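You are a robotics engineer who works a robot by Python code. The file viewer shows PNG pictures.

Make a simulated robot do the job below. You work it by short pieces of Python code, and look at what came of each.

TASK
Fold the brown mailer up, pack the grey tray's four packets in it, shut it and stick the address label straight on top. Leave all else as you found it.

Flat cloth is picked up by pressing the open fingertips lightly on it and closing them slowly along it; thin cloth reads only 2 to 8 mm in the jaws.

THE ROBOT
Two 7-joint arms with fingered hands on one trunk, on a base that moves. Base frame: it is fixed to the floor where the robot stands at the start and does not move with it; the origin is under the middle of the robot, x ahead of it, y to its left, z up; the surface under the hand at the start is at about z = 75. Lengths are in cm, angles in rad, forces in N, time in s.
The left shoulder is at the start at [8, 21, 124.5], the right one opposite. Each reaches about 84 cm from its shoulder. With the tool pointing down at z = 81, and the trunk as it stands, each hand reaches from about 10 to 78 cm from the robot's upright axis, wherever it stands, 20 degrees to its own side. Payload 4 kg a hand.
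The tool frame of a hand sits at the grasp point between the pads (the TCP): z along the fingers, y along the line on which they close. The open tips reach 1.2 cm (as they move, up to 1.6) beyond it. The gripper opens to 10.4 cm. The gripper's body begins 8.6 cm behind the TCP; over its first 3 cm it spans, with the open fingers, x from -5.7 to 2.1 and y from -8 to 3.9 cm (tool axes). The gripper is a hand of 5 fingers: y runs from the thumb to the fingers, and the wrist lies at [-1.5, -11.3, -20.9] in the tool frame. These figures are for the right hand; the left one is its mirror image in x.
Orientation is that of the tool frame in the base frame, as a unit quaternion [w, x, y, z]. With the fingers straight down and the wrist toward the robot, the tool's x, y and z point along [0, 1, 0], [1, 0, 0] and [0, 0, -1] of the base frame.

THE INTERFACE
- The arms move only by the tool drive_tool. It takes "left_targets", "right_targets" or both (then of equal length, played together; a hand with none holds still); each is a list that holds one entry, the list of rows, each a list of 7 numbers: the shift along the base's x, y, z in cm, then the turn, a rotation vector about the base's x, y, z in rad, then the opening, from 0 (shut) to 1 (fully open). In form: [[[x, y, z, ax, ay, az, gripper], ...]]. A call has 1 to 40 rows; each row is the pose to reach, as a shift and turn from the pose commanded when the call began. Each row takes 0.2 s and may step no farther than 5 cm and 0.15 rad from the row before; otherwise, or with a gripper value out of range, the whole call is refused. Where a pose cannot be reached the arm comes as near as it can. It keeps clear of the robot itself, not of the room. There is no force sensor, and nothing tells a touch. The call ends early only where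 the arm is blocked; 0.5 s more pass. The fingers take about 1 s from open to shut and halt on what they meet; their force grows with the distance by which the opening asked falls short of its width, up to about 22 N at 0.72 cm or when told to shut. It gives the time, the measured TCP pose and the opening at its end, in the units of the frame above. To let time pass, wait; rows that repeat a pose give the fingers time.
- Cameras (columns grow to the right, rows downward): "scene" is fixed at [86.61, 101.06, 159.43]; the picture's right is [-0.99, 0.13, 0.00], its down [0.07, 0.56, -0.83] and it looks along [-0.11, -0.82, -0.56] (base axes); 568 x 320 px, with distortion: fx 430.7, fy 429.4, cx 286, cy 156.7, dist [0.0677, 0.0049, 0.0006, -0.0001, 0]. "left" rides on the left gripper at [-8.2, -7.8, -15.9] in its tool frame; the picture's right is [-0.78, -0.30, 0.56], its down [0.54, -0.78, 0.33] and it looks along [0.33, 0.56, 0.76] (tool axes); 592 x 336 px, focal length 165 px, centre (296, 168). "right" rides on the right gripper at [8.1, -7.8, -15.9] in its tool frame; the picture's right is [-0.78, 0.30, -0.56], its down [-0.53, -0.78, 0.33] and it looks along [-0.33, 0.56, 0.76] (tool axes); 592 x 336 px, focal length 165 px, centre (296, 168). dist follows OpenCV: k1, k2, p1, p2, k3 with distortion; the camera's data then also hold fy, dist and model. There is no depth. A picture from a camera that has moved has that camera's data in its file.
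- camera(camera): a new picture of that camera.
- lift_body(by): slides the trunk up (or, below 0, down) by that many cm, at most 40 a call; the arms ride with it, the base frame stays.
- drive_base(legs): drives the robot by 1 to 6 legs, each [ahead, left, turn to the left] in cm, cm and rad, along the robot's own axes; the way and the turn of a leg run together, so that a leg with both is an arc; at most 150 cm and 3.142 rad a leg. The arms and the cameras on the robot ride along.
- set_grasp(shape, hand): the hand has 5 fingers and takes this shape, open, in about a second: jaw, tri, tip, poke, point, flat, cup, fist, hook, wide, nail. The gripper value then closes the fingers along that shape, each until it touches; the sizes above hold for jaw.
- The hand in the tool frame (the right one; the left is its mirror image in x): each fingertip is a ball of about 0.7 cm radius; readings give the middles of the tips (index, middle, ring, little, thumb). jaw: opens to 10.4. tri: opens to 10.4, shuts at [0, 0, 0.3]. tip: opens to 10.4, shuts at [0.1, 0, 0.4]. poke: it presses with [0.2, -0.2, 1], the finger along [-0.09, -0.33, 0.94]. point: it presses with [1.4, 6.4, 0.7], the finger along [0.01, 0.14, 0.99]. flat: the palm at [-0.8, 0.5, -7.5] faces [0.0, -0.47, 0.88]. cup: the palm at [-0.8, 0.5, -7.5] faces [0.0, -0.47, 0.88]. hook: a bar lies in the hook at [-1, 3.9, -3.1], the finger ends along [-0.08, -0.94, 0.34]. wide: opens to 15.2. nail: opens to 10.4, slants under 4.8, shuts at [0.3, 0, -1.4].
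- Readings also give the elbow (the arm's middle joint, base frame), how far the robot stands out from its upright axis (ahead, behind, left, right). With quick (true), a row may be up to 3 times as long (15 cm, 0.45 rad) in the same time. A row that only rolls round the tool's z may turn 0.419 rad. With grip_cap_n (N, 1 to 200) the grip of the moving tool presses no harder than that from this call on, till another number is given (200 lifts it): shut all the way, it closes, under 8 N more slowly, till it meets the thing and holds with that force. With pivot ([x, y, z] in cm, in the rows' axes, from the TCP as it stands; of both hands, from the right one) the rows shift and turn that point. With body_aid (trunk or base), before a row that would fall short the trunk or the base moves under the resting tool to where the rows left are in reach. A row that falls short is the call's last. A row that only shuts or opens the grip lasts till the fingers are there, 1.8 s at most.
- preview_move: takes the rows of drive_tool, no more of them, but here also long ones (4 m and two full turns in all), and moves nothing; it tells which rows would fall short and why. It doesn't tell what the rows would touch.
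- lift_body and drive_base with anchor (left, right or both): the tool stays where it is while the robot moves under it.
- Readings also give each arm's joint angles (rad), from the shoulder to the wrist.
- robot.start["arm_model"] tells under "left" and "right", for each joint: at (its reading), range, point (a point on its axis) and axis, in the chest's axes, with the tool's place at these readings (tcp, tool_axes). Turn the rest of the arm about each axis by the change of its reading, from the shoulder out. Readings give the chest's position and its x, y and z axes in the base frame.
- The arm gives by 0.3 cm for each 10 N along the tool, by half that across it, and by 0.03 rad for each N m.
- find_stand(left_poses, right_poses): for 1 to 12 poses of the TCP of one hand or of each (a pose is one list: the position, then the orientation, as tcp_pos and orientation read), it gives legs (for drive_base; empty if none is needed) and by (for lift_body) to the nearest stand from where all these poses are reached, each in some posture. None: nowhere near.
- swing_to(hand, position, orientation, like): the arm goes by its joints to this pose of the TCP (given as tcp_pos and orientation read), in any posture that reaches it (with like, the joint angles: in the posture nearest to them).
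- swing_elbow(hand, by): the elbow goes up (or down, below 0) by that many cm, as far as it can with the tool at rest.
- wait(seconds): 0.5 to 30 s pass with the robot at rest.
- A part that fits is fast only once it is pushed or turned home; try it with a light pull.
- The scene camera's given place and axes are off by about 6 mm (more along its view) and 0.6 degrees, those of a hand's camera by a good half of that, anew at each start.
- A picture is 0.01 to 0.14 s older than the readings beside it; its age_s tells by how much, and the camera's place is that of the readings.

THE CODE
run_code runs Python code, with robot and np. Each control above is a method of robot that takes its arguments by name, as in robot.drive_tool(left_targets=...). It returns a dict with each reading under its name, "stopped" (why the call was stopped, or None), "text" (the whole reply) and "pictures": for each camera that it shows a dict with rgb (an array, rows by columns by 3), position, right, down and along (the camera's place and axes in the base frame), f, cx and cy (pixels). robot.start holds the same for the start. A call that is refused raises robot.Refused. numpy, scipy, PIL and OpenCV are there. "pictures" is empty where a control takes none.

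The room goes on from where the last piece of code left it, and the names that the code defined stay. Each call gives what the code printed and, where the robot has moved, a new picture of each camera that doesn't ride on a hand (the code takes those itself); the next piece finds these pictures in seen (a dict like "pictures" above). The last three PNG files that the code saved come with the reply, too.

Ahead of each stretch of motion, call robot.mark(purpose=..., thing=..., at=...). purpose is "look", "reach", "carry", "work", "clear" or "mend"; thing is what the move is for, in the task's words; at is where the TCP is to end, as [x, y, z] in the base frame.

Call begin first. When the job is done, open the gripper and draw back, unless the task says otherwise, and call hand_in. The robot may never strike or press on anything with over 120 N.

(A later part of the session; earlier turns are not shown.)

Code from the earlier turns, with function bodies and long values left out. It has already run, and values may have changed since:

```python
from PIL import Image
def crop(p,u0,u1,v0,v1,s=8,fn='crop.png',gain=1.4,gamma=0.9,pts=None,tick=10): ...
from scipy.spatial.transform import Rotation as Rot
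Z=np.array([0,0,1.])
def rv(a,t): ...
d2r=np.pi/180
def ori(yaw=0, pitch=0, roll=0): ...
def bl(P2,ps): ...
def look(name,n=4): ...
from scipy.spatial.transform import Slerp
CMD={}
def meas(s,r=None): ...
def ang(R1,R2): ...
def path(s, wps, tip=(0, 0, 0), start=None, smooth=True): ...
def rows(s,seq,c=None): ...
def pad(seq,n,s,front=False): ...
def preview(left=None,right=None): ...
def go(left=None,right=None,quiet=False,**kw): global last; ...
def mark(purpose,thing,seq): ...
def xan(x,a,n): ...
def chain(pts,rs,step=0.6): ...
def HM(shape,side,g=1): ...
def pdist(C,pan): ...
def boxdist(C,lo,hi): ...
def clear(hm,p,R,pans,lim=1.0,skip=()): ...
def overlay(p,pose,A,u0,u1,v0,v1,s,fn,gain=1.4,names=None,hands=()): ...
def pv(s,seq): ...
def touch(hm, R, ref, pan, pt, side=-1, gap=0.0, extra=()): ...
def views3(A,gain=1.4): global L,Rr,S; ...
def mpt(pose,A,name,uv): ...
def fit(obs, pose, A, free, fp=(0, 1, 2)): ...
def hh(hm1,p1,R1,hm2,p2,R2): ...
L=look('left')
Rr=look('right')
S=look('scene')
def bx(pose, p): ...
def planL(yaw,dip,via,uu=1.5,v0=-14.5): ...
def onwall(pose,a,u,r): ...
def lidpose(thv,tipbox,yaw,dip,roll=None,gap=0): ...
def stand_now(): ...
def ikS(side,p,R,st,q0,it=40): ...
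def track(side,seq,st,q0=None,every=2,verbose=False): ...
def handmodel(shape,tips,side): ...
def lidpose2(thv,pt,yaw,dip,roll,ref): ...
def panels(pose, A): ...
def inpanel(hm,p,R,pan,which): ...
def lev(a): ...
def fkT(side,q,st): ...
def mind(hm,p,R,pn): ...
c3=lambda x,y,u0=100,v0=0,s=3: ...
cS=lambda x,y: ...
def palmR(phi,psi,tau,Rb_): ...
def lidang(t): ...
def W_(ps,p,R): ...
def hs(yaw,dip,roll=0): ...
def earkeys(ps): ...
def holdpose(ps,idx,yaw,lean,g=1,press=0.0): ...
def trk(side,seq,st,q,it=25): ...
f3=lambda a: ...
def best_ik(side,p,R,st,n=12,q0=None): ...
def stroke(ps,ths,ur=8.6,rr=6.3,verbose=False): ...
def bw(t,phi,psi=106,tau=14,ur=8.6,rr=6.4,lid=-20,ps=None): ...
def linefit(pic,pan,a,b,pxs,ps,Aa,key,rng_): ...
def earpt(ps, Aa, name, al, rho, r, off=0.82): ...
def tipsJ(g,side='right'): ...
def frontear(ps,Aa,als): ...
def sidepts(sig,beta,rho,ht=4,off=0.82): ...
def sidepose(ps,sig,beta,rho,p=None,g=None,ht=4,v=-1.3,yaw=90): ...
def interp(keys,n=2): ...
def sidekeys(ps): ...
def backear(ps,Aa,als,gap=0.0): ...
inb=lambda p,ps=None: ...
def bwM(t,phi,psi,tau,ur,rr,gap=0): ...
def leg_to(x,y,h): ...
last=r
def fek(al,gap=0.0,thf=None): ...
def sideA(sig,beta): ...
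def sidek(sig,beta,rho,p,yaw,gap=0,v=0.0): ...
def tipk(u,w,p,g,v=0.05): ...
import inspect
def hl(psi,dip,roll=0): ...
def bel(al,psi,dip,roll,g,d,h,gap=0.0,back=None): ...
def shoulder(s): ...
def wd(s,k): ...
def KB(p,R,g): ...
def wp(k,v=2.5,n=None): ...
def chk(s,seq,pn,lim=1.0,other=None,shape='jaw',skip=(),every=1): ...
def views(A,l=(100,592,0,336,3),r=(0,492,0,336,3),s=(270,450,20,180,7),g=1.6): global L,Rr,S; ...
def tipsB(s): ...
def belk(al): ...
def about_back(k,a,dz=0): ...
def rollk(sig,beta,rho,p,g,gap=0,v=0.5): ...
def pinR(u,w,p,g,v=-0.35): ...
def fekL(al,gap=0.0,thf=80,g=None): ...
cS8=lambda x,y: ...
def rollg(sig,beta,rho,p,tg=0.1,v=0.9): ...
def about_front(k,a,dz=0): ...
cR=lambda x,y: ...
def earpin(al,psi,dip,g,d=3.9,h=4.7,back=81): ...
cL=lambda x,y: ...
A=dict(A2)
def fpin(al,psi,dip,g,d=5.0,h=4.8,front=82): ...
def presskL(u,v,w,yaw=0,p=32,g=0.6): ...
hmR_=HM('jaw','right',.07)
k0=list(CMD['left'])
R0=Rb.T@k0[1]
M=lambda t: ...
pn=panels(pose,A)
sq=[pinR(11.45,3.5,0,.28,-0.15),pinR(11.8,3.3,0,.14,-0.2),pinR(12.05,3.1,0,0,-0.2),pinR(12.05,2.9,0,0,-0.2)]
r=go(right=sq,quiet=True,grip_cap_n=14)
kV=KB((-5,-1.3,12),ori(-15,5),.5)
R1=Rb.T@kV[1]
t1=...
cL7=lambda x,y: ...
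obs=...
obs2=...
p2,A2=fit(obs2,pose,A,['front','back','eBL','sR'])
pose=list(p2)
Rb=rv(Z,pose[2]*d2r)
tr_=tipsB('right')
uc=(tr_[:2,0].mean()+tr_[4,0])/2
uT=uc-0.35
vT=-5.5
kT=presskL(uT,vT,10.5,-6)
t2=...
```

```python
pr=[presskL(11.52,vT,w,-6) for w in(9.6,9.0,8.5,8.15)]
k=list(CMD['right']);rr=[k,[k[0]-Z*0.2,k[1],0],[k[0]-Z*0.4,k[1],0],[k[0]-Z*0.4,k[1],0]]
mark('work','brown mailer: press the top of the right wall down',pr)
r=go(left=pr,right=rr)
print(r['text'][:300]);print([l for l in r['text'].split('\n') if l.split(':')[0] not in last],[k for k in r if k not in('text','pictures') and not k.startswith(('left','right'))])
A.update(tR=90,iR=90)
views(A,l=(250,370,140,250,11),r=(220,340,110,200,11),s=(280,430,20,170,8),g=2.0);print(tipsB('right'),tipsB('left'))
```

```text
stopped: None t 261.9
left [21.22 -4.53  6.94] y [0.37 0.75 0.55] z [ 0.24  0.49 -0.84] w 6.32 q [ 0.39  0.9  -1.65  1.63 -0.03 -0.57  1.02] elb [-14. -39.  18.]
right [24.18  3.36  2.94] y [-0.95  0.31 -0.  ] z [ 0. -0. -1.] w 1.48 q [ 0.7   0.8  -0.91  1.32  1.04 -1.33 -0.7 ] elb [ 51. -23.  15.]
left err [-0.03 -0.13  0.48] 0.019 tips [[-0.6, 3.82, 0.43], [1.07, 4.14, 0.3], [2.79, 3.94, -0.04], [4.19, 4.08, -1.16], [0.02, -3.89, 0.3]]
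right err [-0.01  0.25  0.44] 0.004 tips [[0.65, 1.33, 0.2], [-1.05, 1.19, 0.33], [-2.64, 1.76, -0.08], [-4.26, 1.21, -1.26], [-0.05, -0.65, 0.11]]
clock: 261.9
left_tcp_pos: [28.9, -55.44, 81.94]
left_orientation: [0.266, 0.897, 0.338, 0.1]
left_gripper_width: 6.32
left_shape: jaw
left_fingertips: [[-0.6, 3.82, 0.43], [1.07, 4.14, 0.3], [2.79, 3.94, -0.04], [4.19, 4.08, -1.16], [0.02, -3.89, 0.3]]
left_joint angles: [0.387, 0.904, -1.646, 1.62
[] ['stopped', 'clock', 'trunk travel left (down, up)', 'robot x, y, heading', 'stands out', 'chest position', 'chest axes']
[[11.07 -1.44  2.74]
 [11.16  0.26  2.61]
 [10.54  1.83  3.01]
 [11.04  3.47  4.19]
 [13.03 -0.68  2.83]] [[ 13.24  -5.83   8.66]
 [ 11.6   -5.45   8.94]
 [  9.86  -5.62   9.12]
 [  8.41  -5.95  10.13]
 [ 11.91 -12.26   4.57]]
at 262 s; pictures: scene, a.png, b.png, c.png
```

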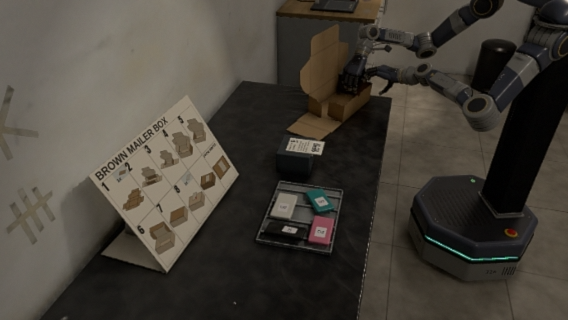

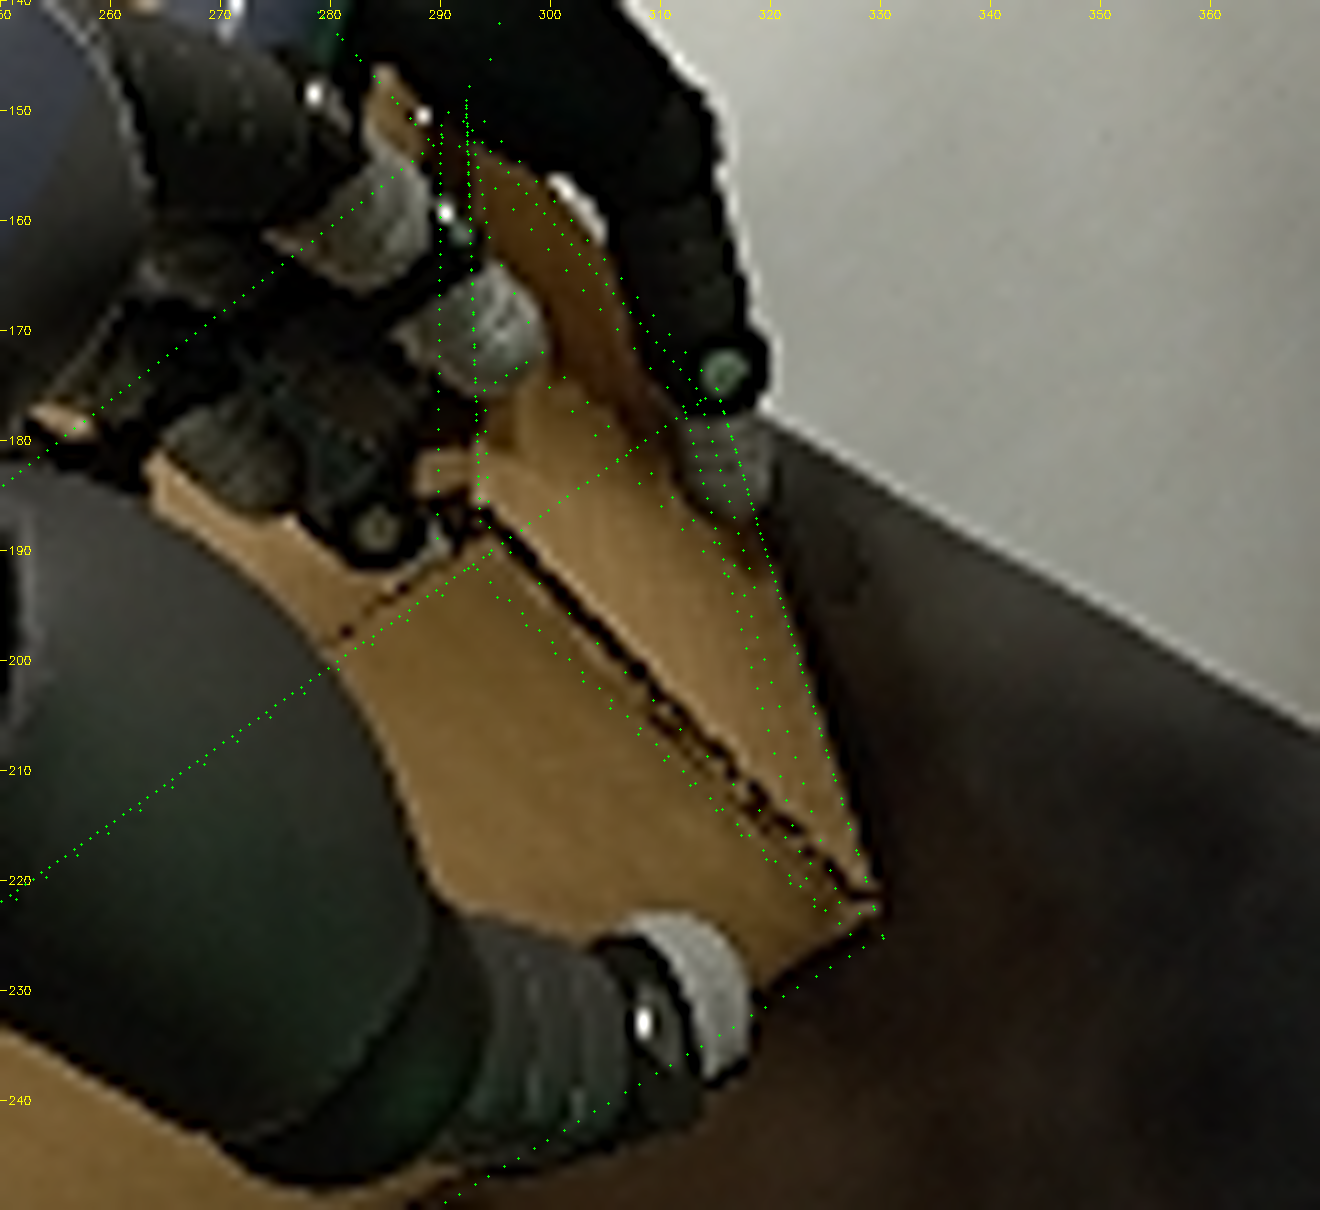

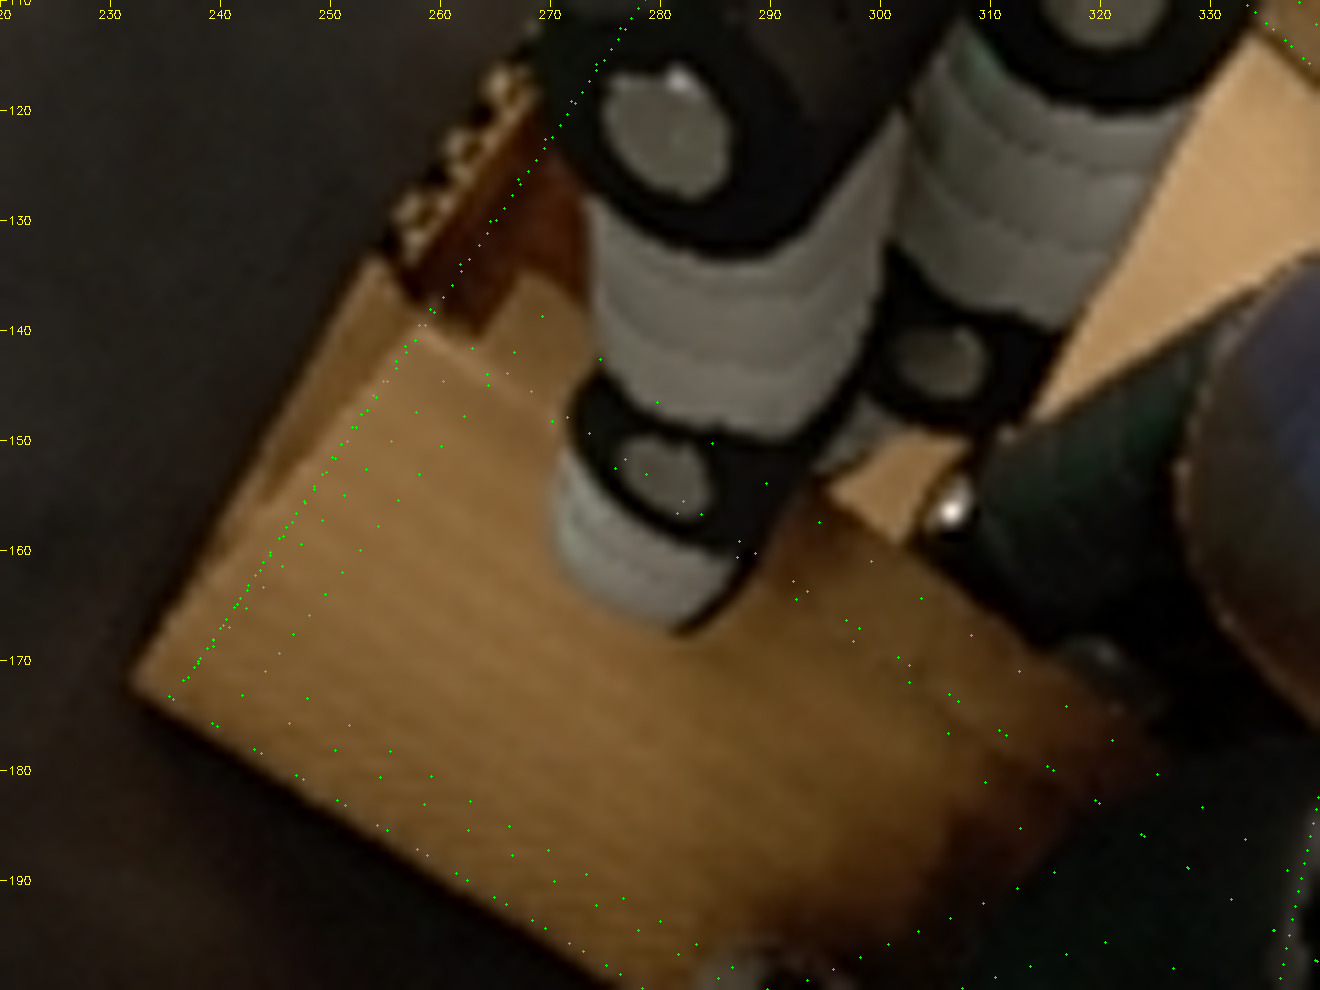

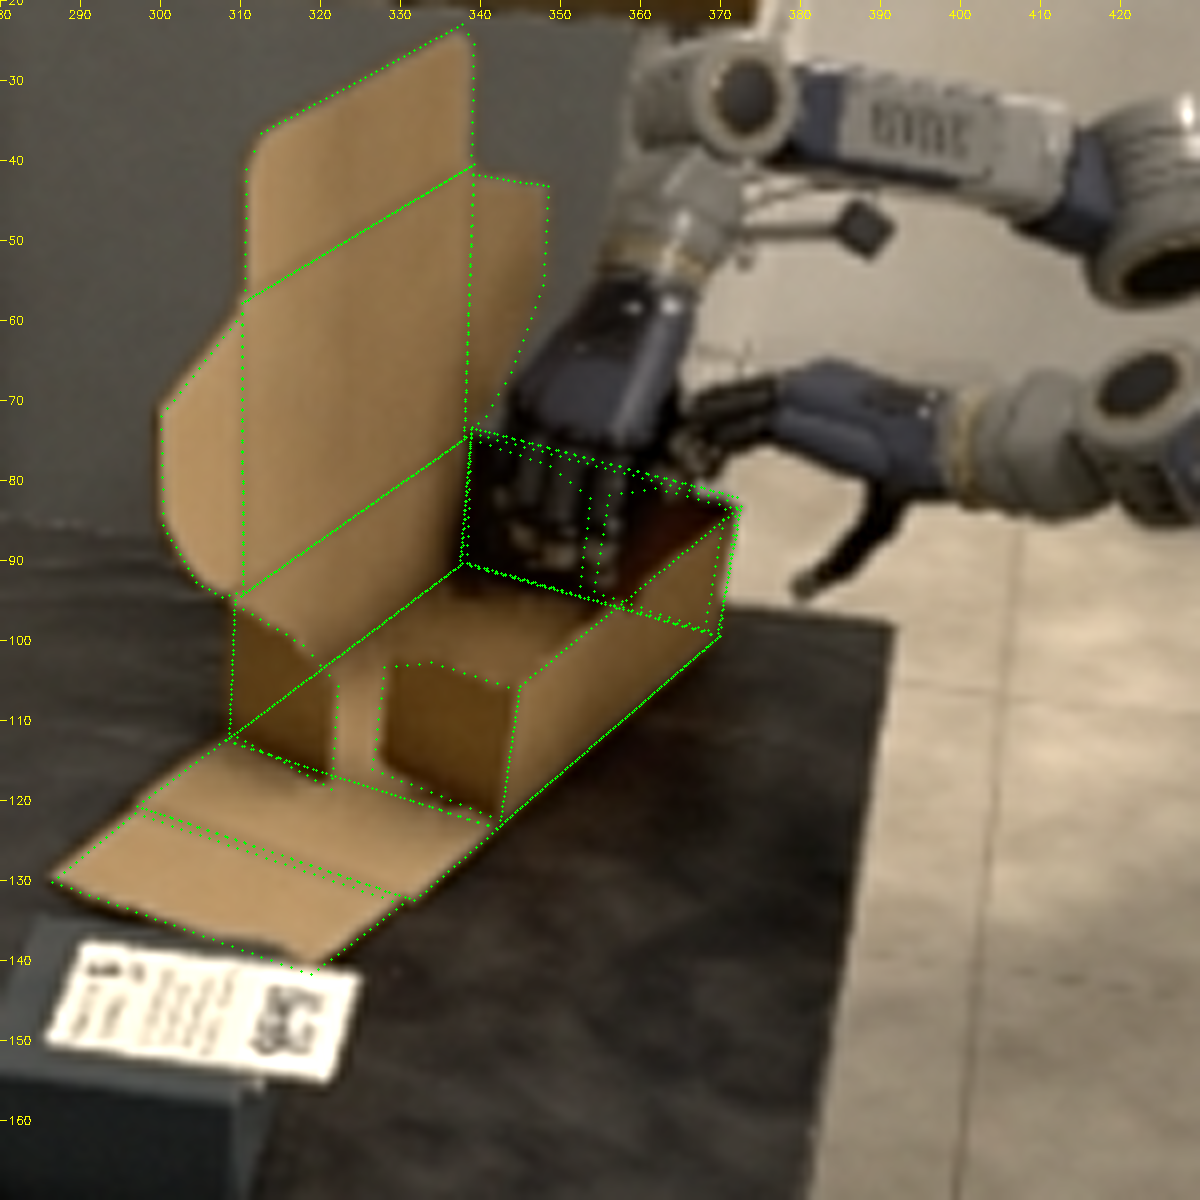

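```python
KNOWN=set(last.keys())|{"left joints allow a turn about the tool's z of"}
_dt=robot.drive_tool
LOG=[]
def drive(**kw):
    r=robot.drive_tool(**kw);LOG.append(r['text'])
    ex=[l for l in r['text'].split('\n') if l.split(':')[0] not in KNOWN]
    if ex:print('EXTRA',ex)
    return r
src=inspect.getsource(go).replace('robot.drive_tool(','drive(');exec(src)
pm=meas('right')[0];k=list(CMD['right']);c=inb(pm)
yv=k[1][:,1]
rr=[[k[0],k[1],0],[k[0]+Z*0.3,k[1],0.06],[pm+yv*0.25,k[1],0.11],[pm+yv*0.45,k[1],0.16],[pm+yv*0.45,k[1],0.16]]
pr=[presskL(11.52,vT,w,-6) for w in(7.9,7.7)]
mark('work','brown mailer: press the top of the right wall down',pr)
r=go(left=pr,right=rr)
views(A,l=(250,370,140,250,11),r=(220,340,110,200,11),s=(320,400,60,130,15),g=2.0);print(tipsB('right'),tipsB('left'))
```

```text
stopped: None t 263.4
left [21.24 -4.36  7.11] y [0.37 0.75 0.55] z [ 0.24  0.5  -0.83] w 6.25 q [ 0.39  0.89 -1.64  1.62 -0.05 -0.56  1.02] elb [-14. -40.  18.]
right [23.74  3.45  3.17] y [-0.95  0.31 -0.01] z [ 0. -0. -1.] w 1.72 q [ 0.69  0.82 -0.91  1.3   1.04 -1.33 -0.69] elb [ 51. -22.  15.]
left err [-0.    0.04  1.1 ] 0.027 tips [[-0.6, 3.82, 0.43], [1.15, 4.09, 0.45], [2.79, 3.94, -0.04], [4.19, 4.08, -1.16], [0.02, -3.89, 0.3]]
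right err [-0.01 -0.05  0.23] 0.006 tips [[0.6, 1.18, 0.21], [-1.06, 1.3, 0.23], [-2.67, 1.39, -0.17], [-4.23, 1.32, -1.19], [-0.02, -1.09, 0.2]]
[[10.78 -1.45  2.96]
 [10.61  0.2   2.93]
 [10.47  1.81  3.33]
 [10.48  3.37  4.34]
 [13.03 -0.76  2.98]] [[ 13.2   -5.68   8.86]
 [ 11.49  -5.25   9.  ]
 [  9.82  -5.47   9.32]
 [  8.37  -5.82  10.33]
 [ 11.88 -12.07   4.71]]
at 263 s; pictures: scene, a.png, b.png, c.png
```

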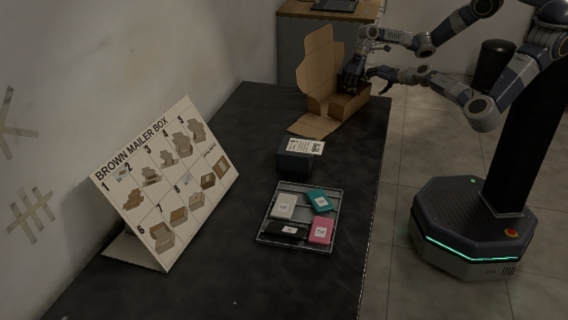

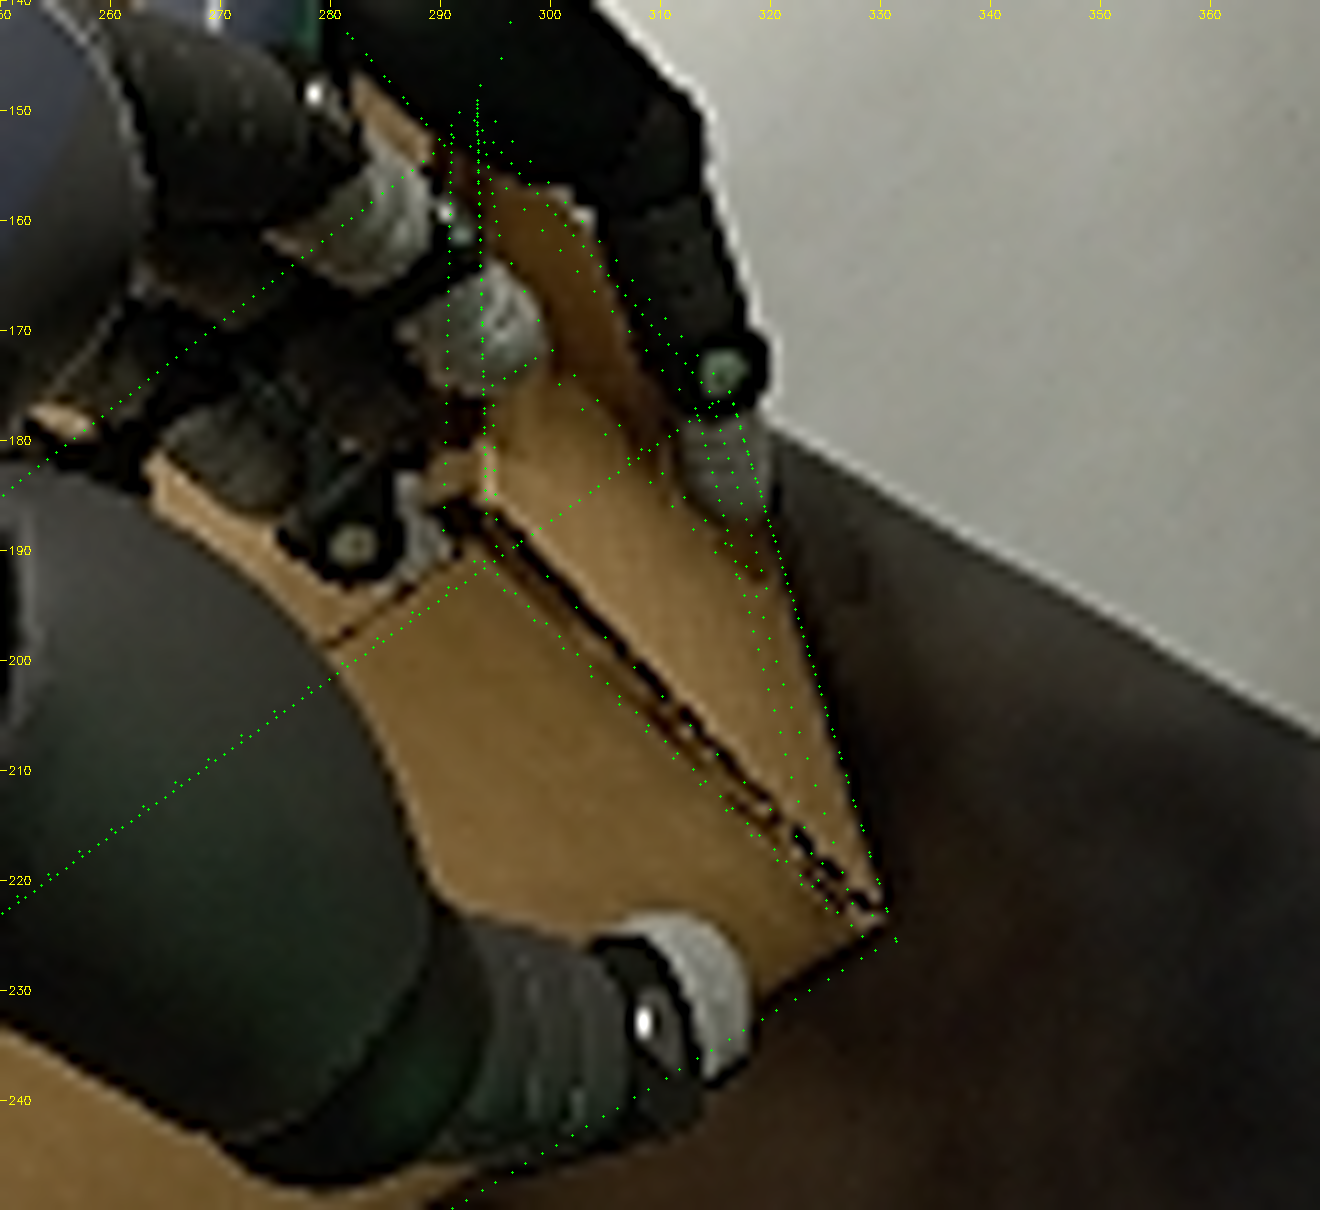

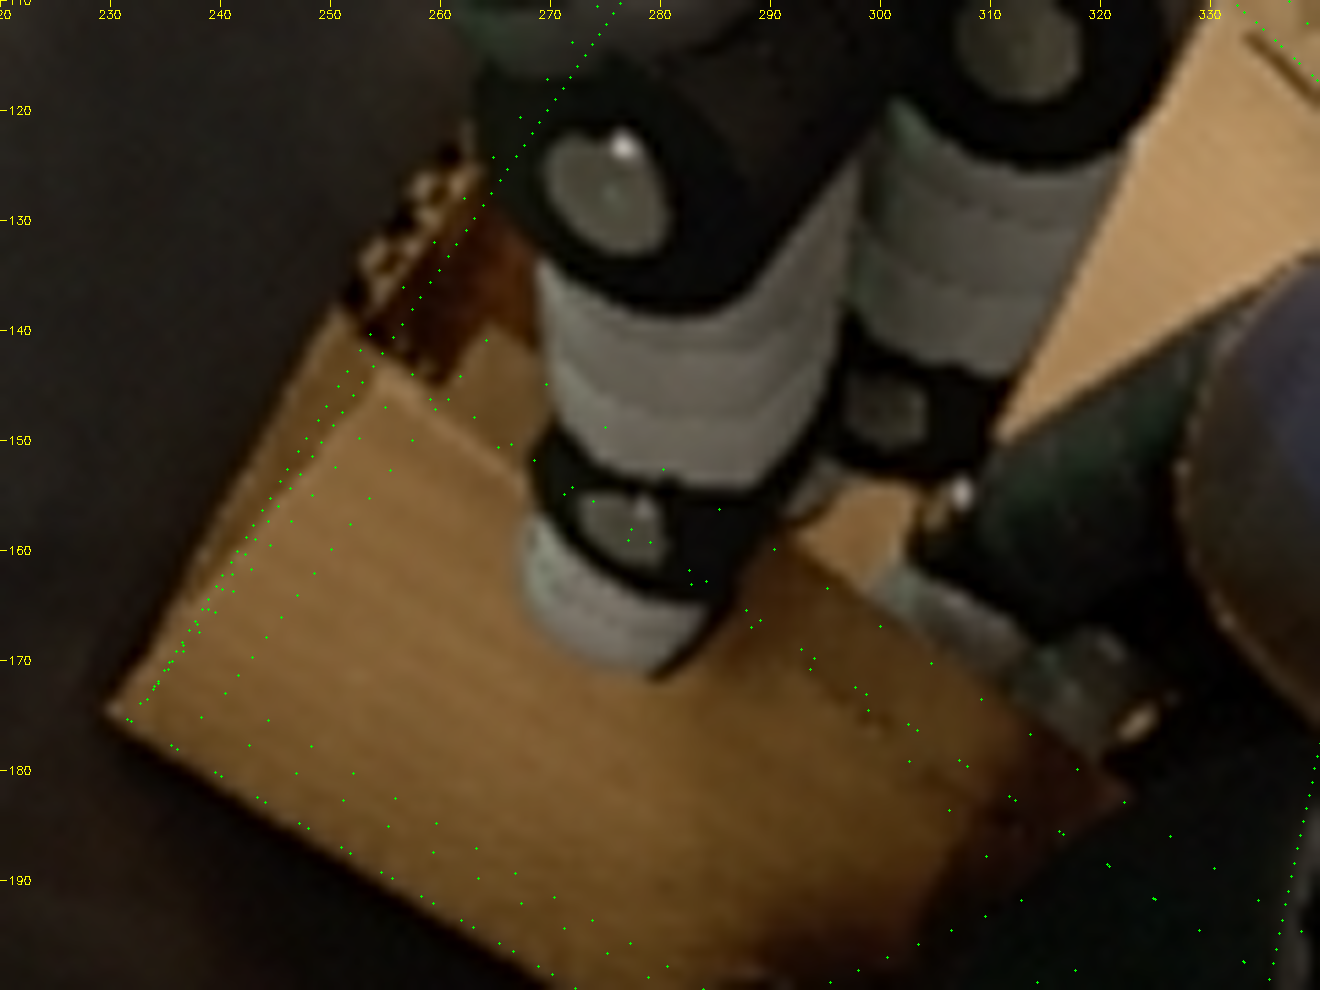

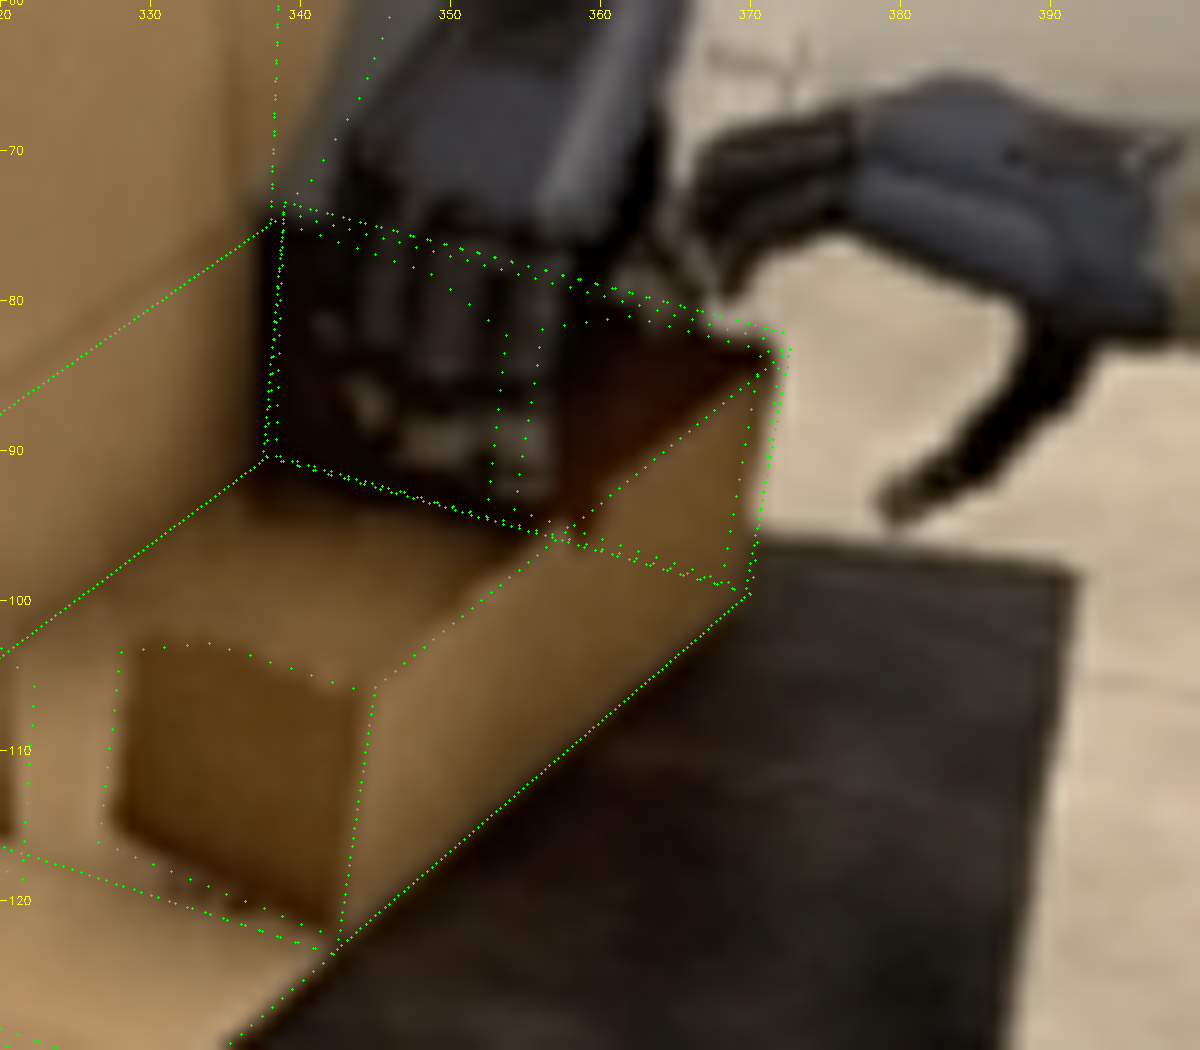

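```python
kV=KB((-3,-1.5,11.5),ori(-22,5),.5)
t3=path('left',[wp(presskL(11.3,vT-0.2,11,-6),1.2),wp(presskL(6,-5.5,13.5,-12,22),2.6),wp(kV,2.8)])
k=list(CMD['right']);yv=k[1][:,1]
rr=[k,k,k,[k[0]+yv*0.3,k[1],0.24],[k[0]+yv*0.6,k[1],0.32]]
print(pv('left',t3))
for i,q in enumerate(t3):print(i,clear(HM('jaw','left',q[2]),q[0],q[1],panels(pose,A),1.2),hh(HM('jaw','left',q[2]),q[0],q[1],HM('jaw','right',.32),rr[-1][0],rr[-1][1]))
mark('clear','brown mailer: check that the right tabs hold',t3)
r=go(left=t3,right=rr)
A.update(back=85)
views(A,l=(300,500,60,220,7),r=(170,420,60,270,6),s=(280,430,20,170,8),g=2.2);crop(L,330,490,70,190,s=9,fn='b.png',gain=2.8,gamma=0.75);print(tipsB('right'))
```

```text
every row is in reach
0 ['eFR-middle 0.6', 'sR-middle 0.2', 'tR-middle 0.0', 'iR-middle 0.0'] ring/palm 2.0
1 ['tR-middle 1.2', 'iR-middle 1.2'] middle/palm 1.9
2 [] ring/palm 2.0
3 [] middle/palm 2.3
4 [] index/palm 3.0
5 [] index/palm 3.2
6 [] index/palm 3.6
7 [] index/palm 4.6
8 [] index/middle 5.8
9 [] index/middle 7.4
stopped: None t 266.1
left [ 9.38  8.07 11.56] y [0.67 0.74 0.08] z [ 0.06  0.06 -1.  ] w 5.18 q [ 0.07  1.52 -1.67  0.7   2.01 -0.83 -0.62] elb [-11. -29.  35.]
right [23.12  3.72  3.06] y [-0.95  0.31 -0.  ] z [ 0. -0. -1.] w 3.32 q [ 0.67  0.82 -0.91  1.3   1.04 -1.32 -0.68] elb [ 51. -22.  15.]
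left err [-0.08  0.2   0.06] 0.01 tips [[-0.53, 3.35, 0.35], [1.11, 3.29, 0.41], [2.87, 3.43, 0.06], [4.15, 3.48, -1.23], [0.01, -3.44, 0.3]]
right err [-0.06  0.04  0.12] 0.005 tips [[0.56, 2.39, 0.44], [-1.0, 2.38, 0.34], [-2.83, 2.37, 0.08], [-4.25, 2.6, -1.19], [0.0, -2.52, 0.26]]
[[ 8.89 -1.41  2.61]
 [ 8.85  0.15  2.71]
 [ 8.81  1.98  2.96]
 [ 8.53  3.4   4.23]
 [13.78 -0.7   2.81]]
at 266 s; pictures: scene, a.png, c.png, b.png
```

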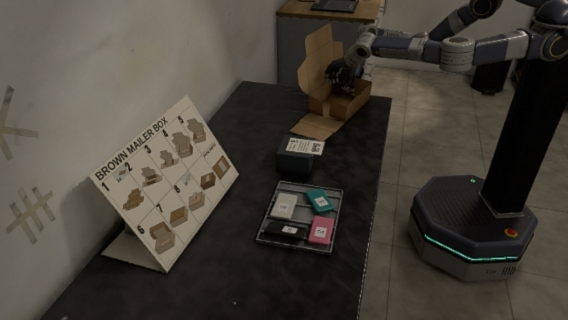

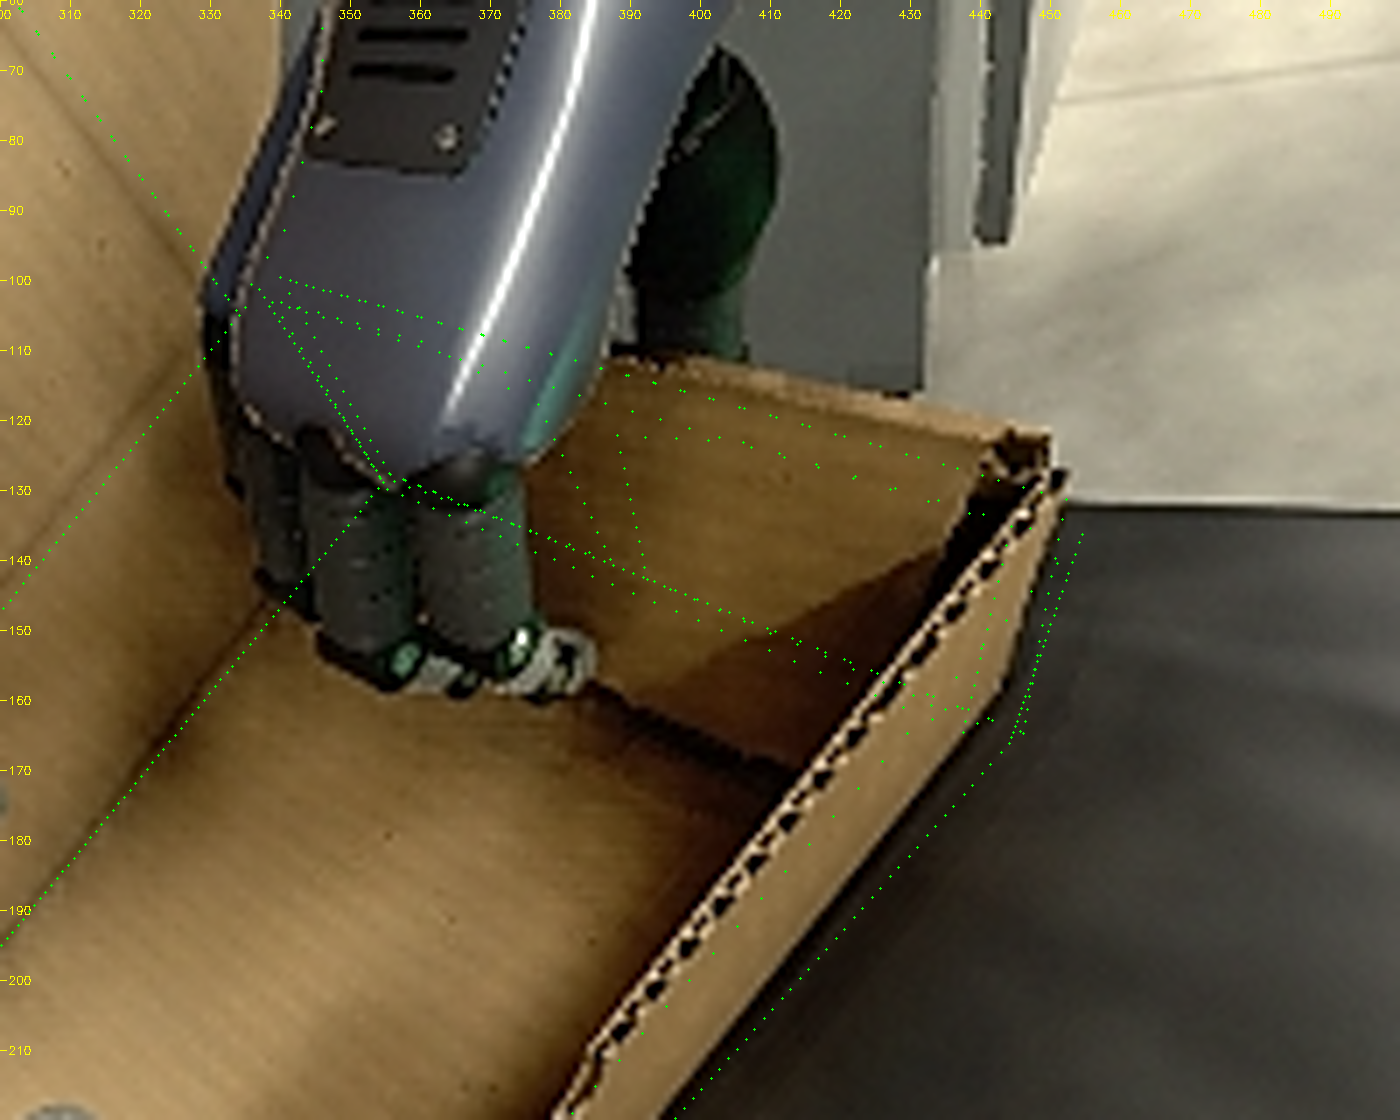

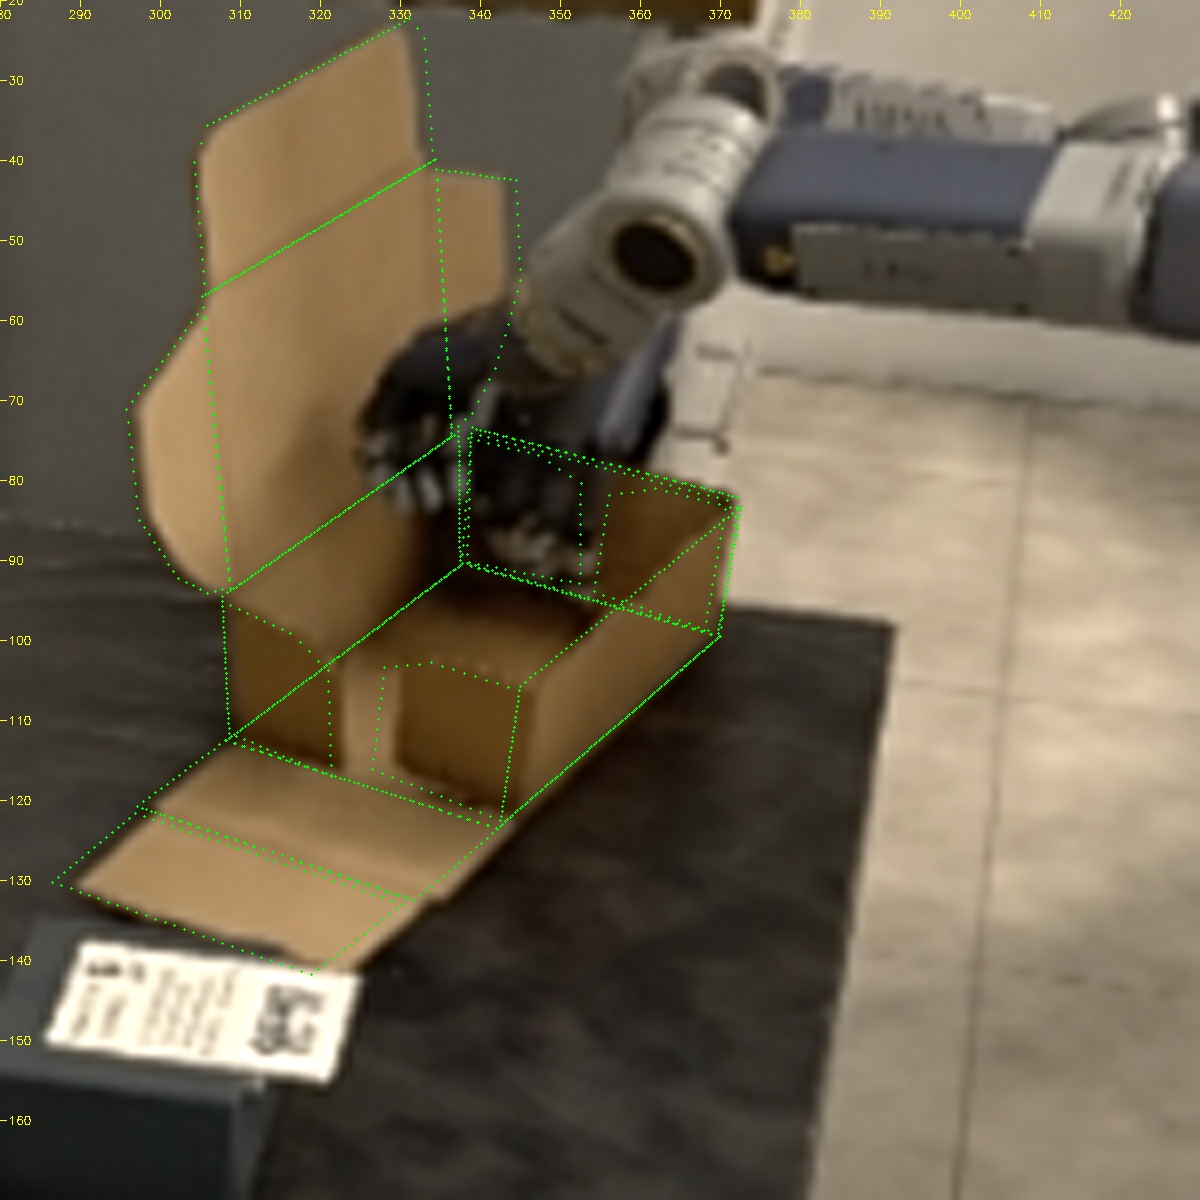

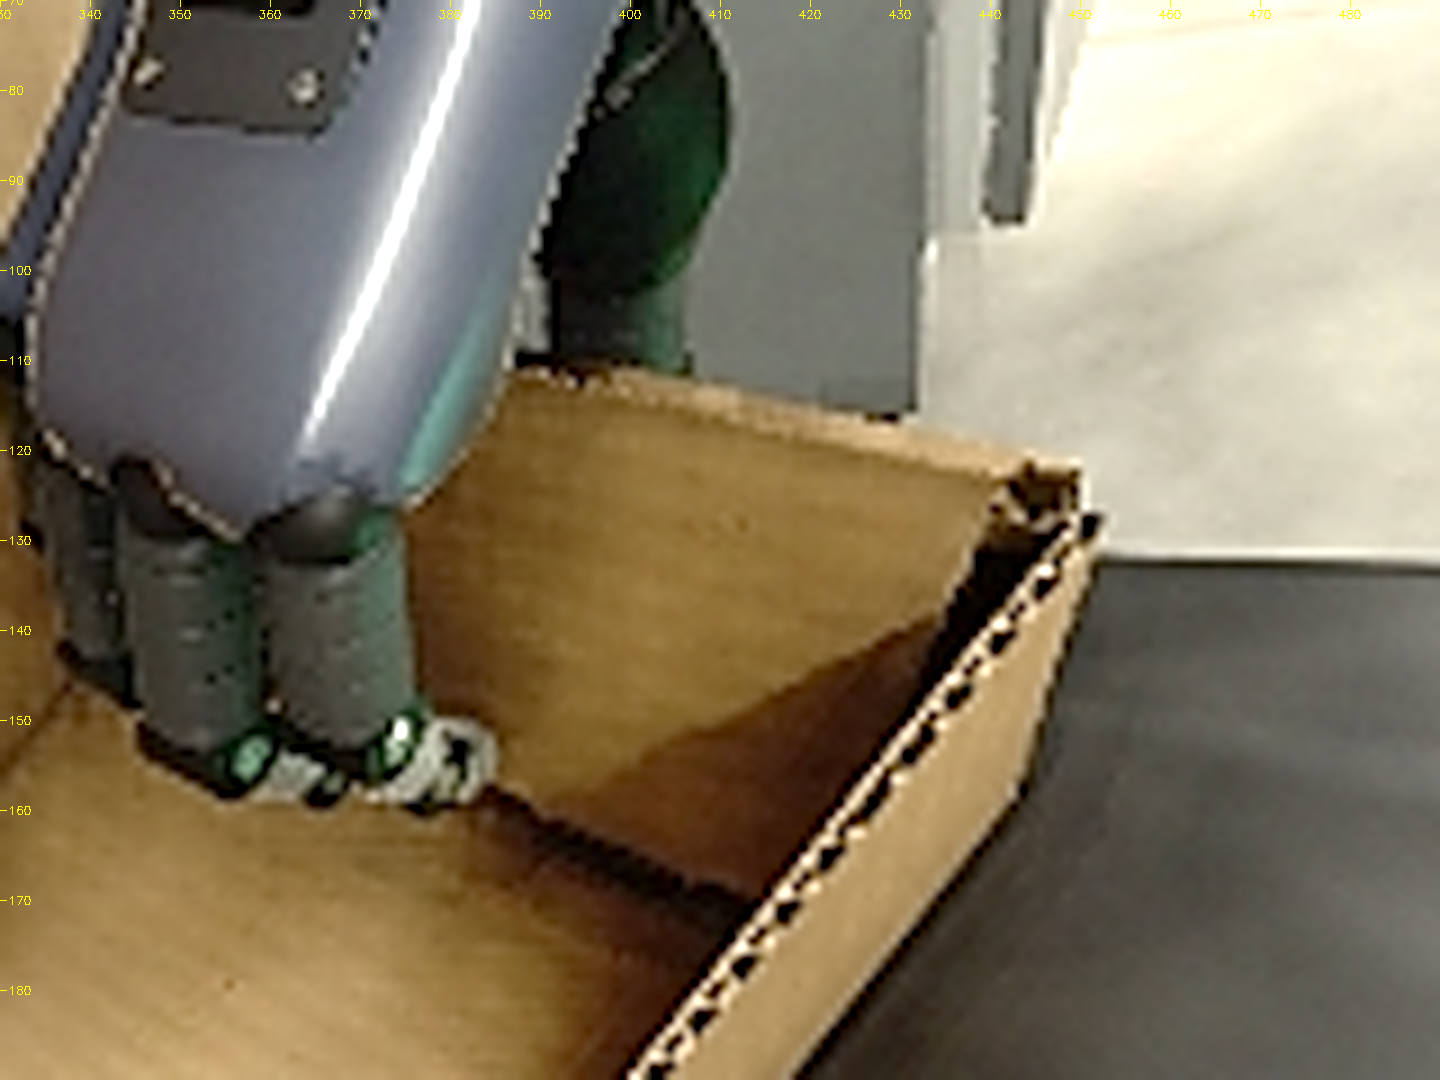

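```python
HIST={'open':(L,Rr,S)}
k=list(CMD['right']);yv=k[1][:,1]
sq=[[k[0]-yv*0.3,k[1],.2],[k[0]-yv*0.6-Z*0.1,k[1],.08],[k[0]-yv*0.85-Z*0.3,k[1],0],[k[0]-yv*0.85-Z*0.3,k[1],0],[k[0]-yv*0.85-Z*0.3,k[1],0]]
print([inb(q[0]).round(2) for q in sq])
mark('work','brown mailer: right inner wall',sq)
go(right=sq,grip_cap_n=14)
L=look('left');Rr=look('right');S=look('scene');HIST['closed']=(L,Rr,S);print(tipsB('right'))
a=crop(HIST['open'][0],375,460,105,180,s=12,fn=None,gain=3.0,gamma=0.7);b=crop(L,375,460,105,180,s=12,fn=None,gain=3.0,gamma=0.7)
Image.fromarray(np.hstack([a,b])).save('a.png')
a=crop(HIST['open'][1],230,290,120,180,s=16,fn=None,gain=2.2);b=crop(Rr,230,290,120,180,s=16,fn=None,gain=2.2)
Image.fromarray(np.hstack([a,b])).save('b.png')
```

```text
[array([11.63, -0.78,  2.94]), array([11.93, -0.77,  2.84]), array([12.18, -0.76,  2.64]), array([12.18, -0.76,  2.64]), array([12.18, -0.76,  2.64])]
stopped: None t 267.6
left [ 9.33  8.07 11.6 ] y [0.66 0.74 0.08] z [ 0.06  0.06 -1.  ] w 5.19 q [ 0.07  1.52 -1.67  0.7   2.01 -0.83 -0.61] elb [-11. -29.  35.]
right [23.93  3.4   2.69] y [-0.95  0.31 -0.01] z [ 0. -0. -1.] w 1.7 q [ 0.7   0.81 -0.91  1.31  1.04 -1.33 -0.7 ] elb [ 51. -23.  15.]
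left err [-0.12  0.2   0.1 ] 0.006 tips [[-0.53, 3.35, 0.35], [1.11, 3.29, 0.41], [2.87, 3.43, 0.06], [4.15, 3.48, -1.23], [0.01, -3.44, 0.3]]
right err [-0.05 -0.02  0.05] 0.007 tips [[0.64, 1.34, 0.33], [-1.13, 1.42, 0.34], [-2.66, 1.44, -0.04], [-4.27, 1.52, -1.17], [0.1, -0.73, 0.03]]
[[10.82 -1.48  2.35]
 [10.69  0.29  2.34]
 [10.62  1.82  2.72]
 [10.49  3.43  3.84]
 [12.87 -0.88  2.66]]
at 268 s; pictures: scene, b.png
```

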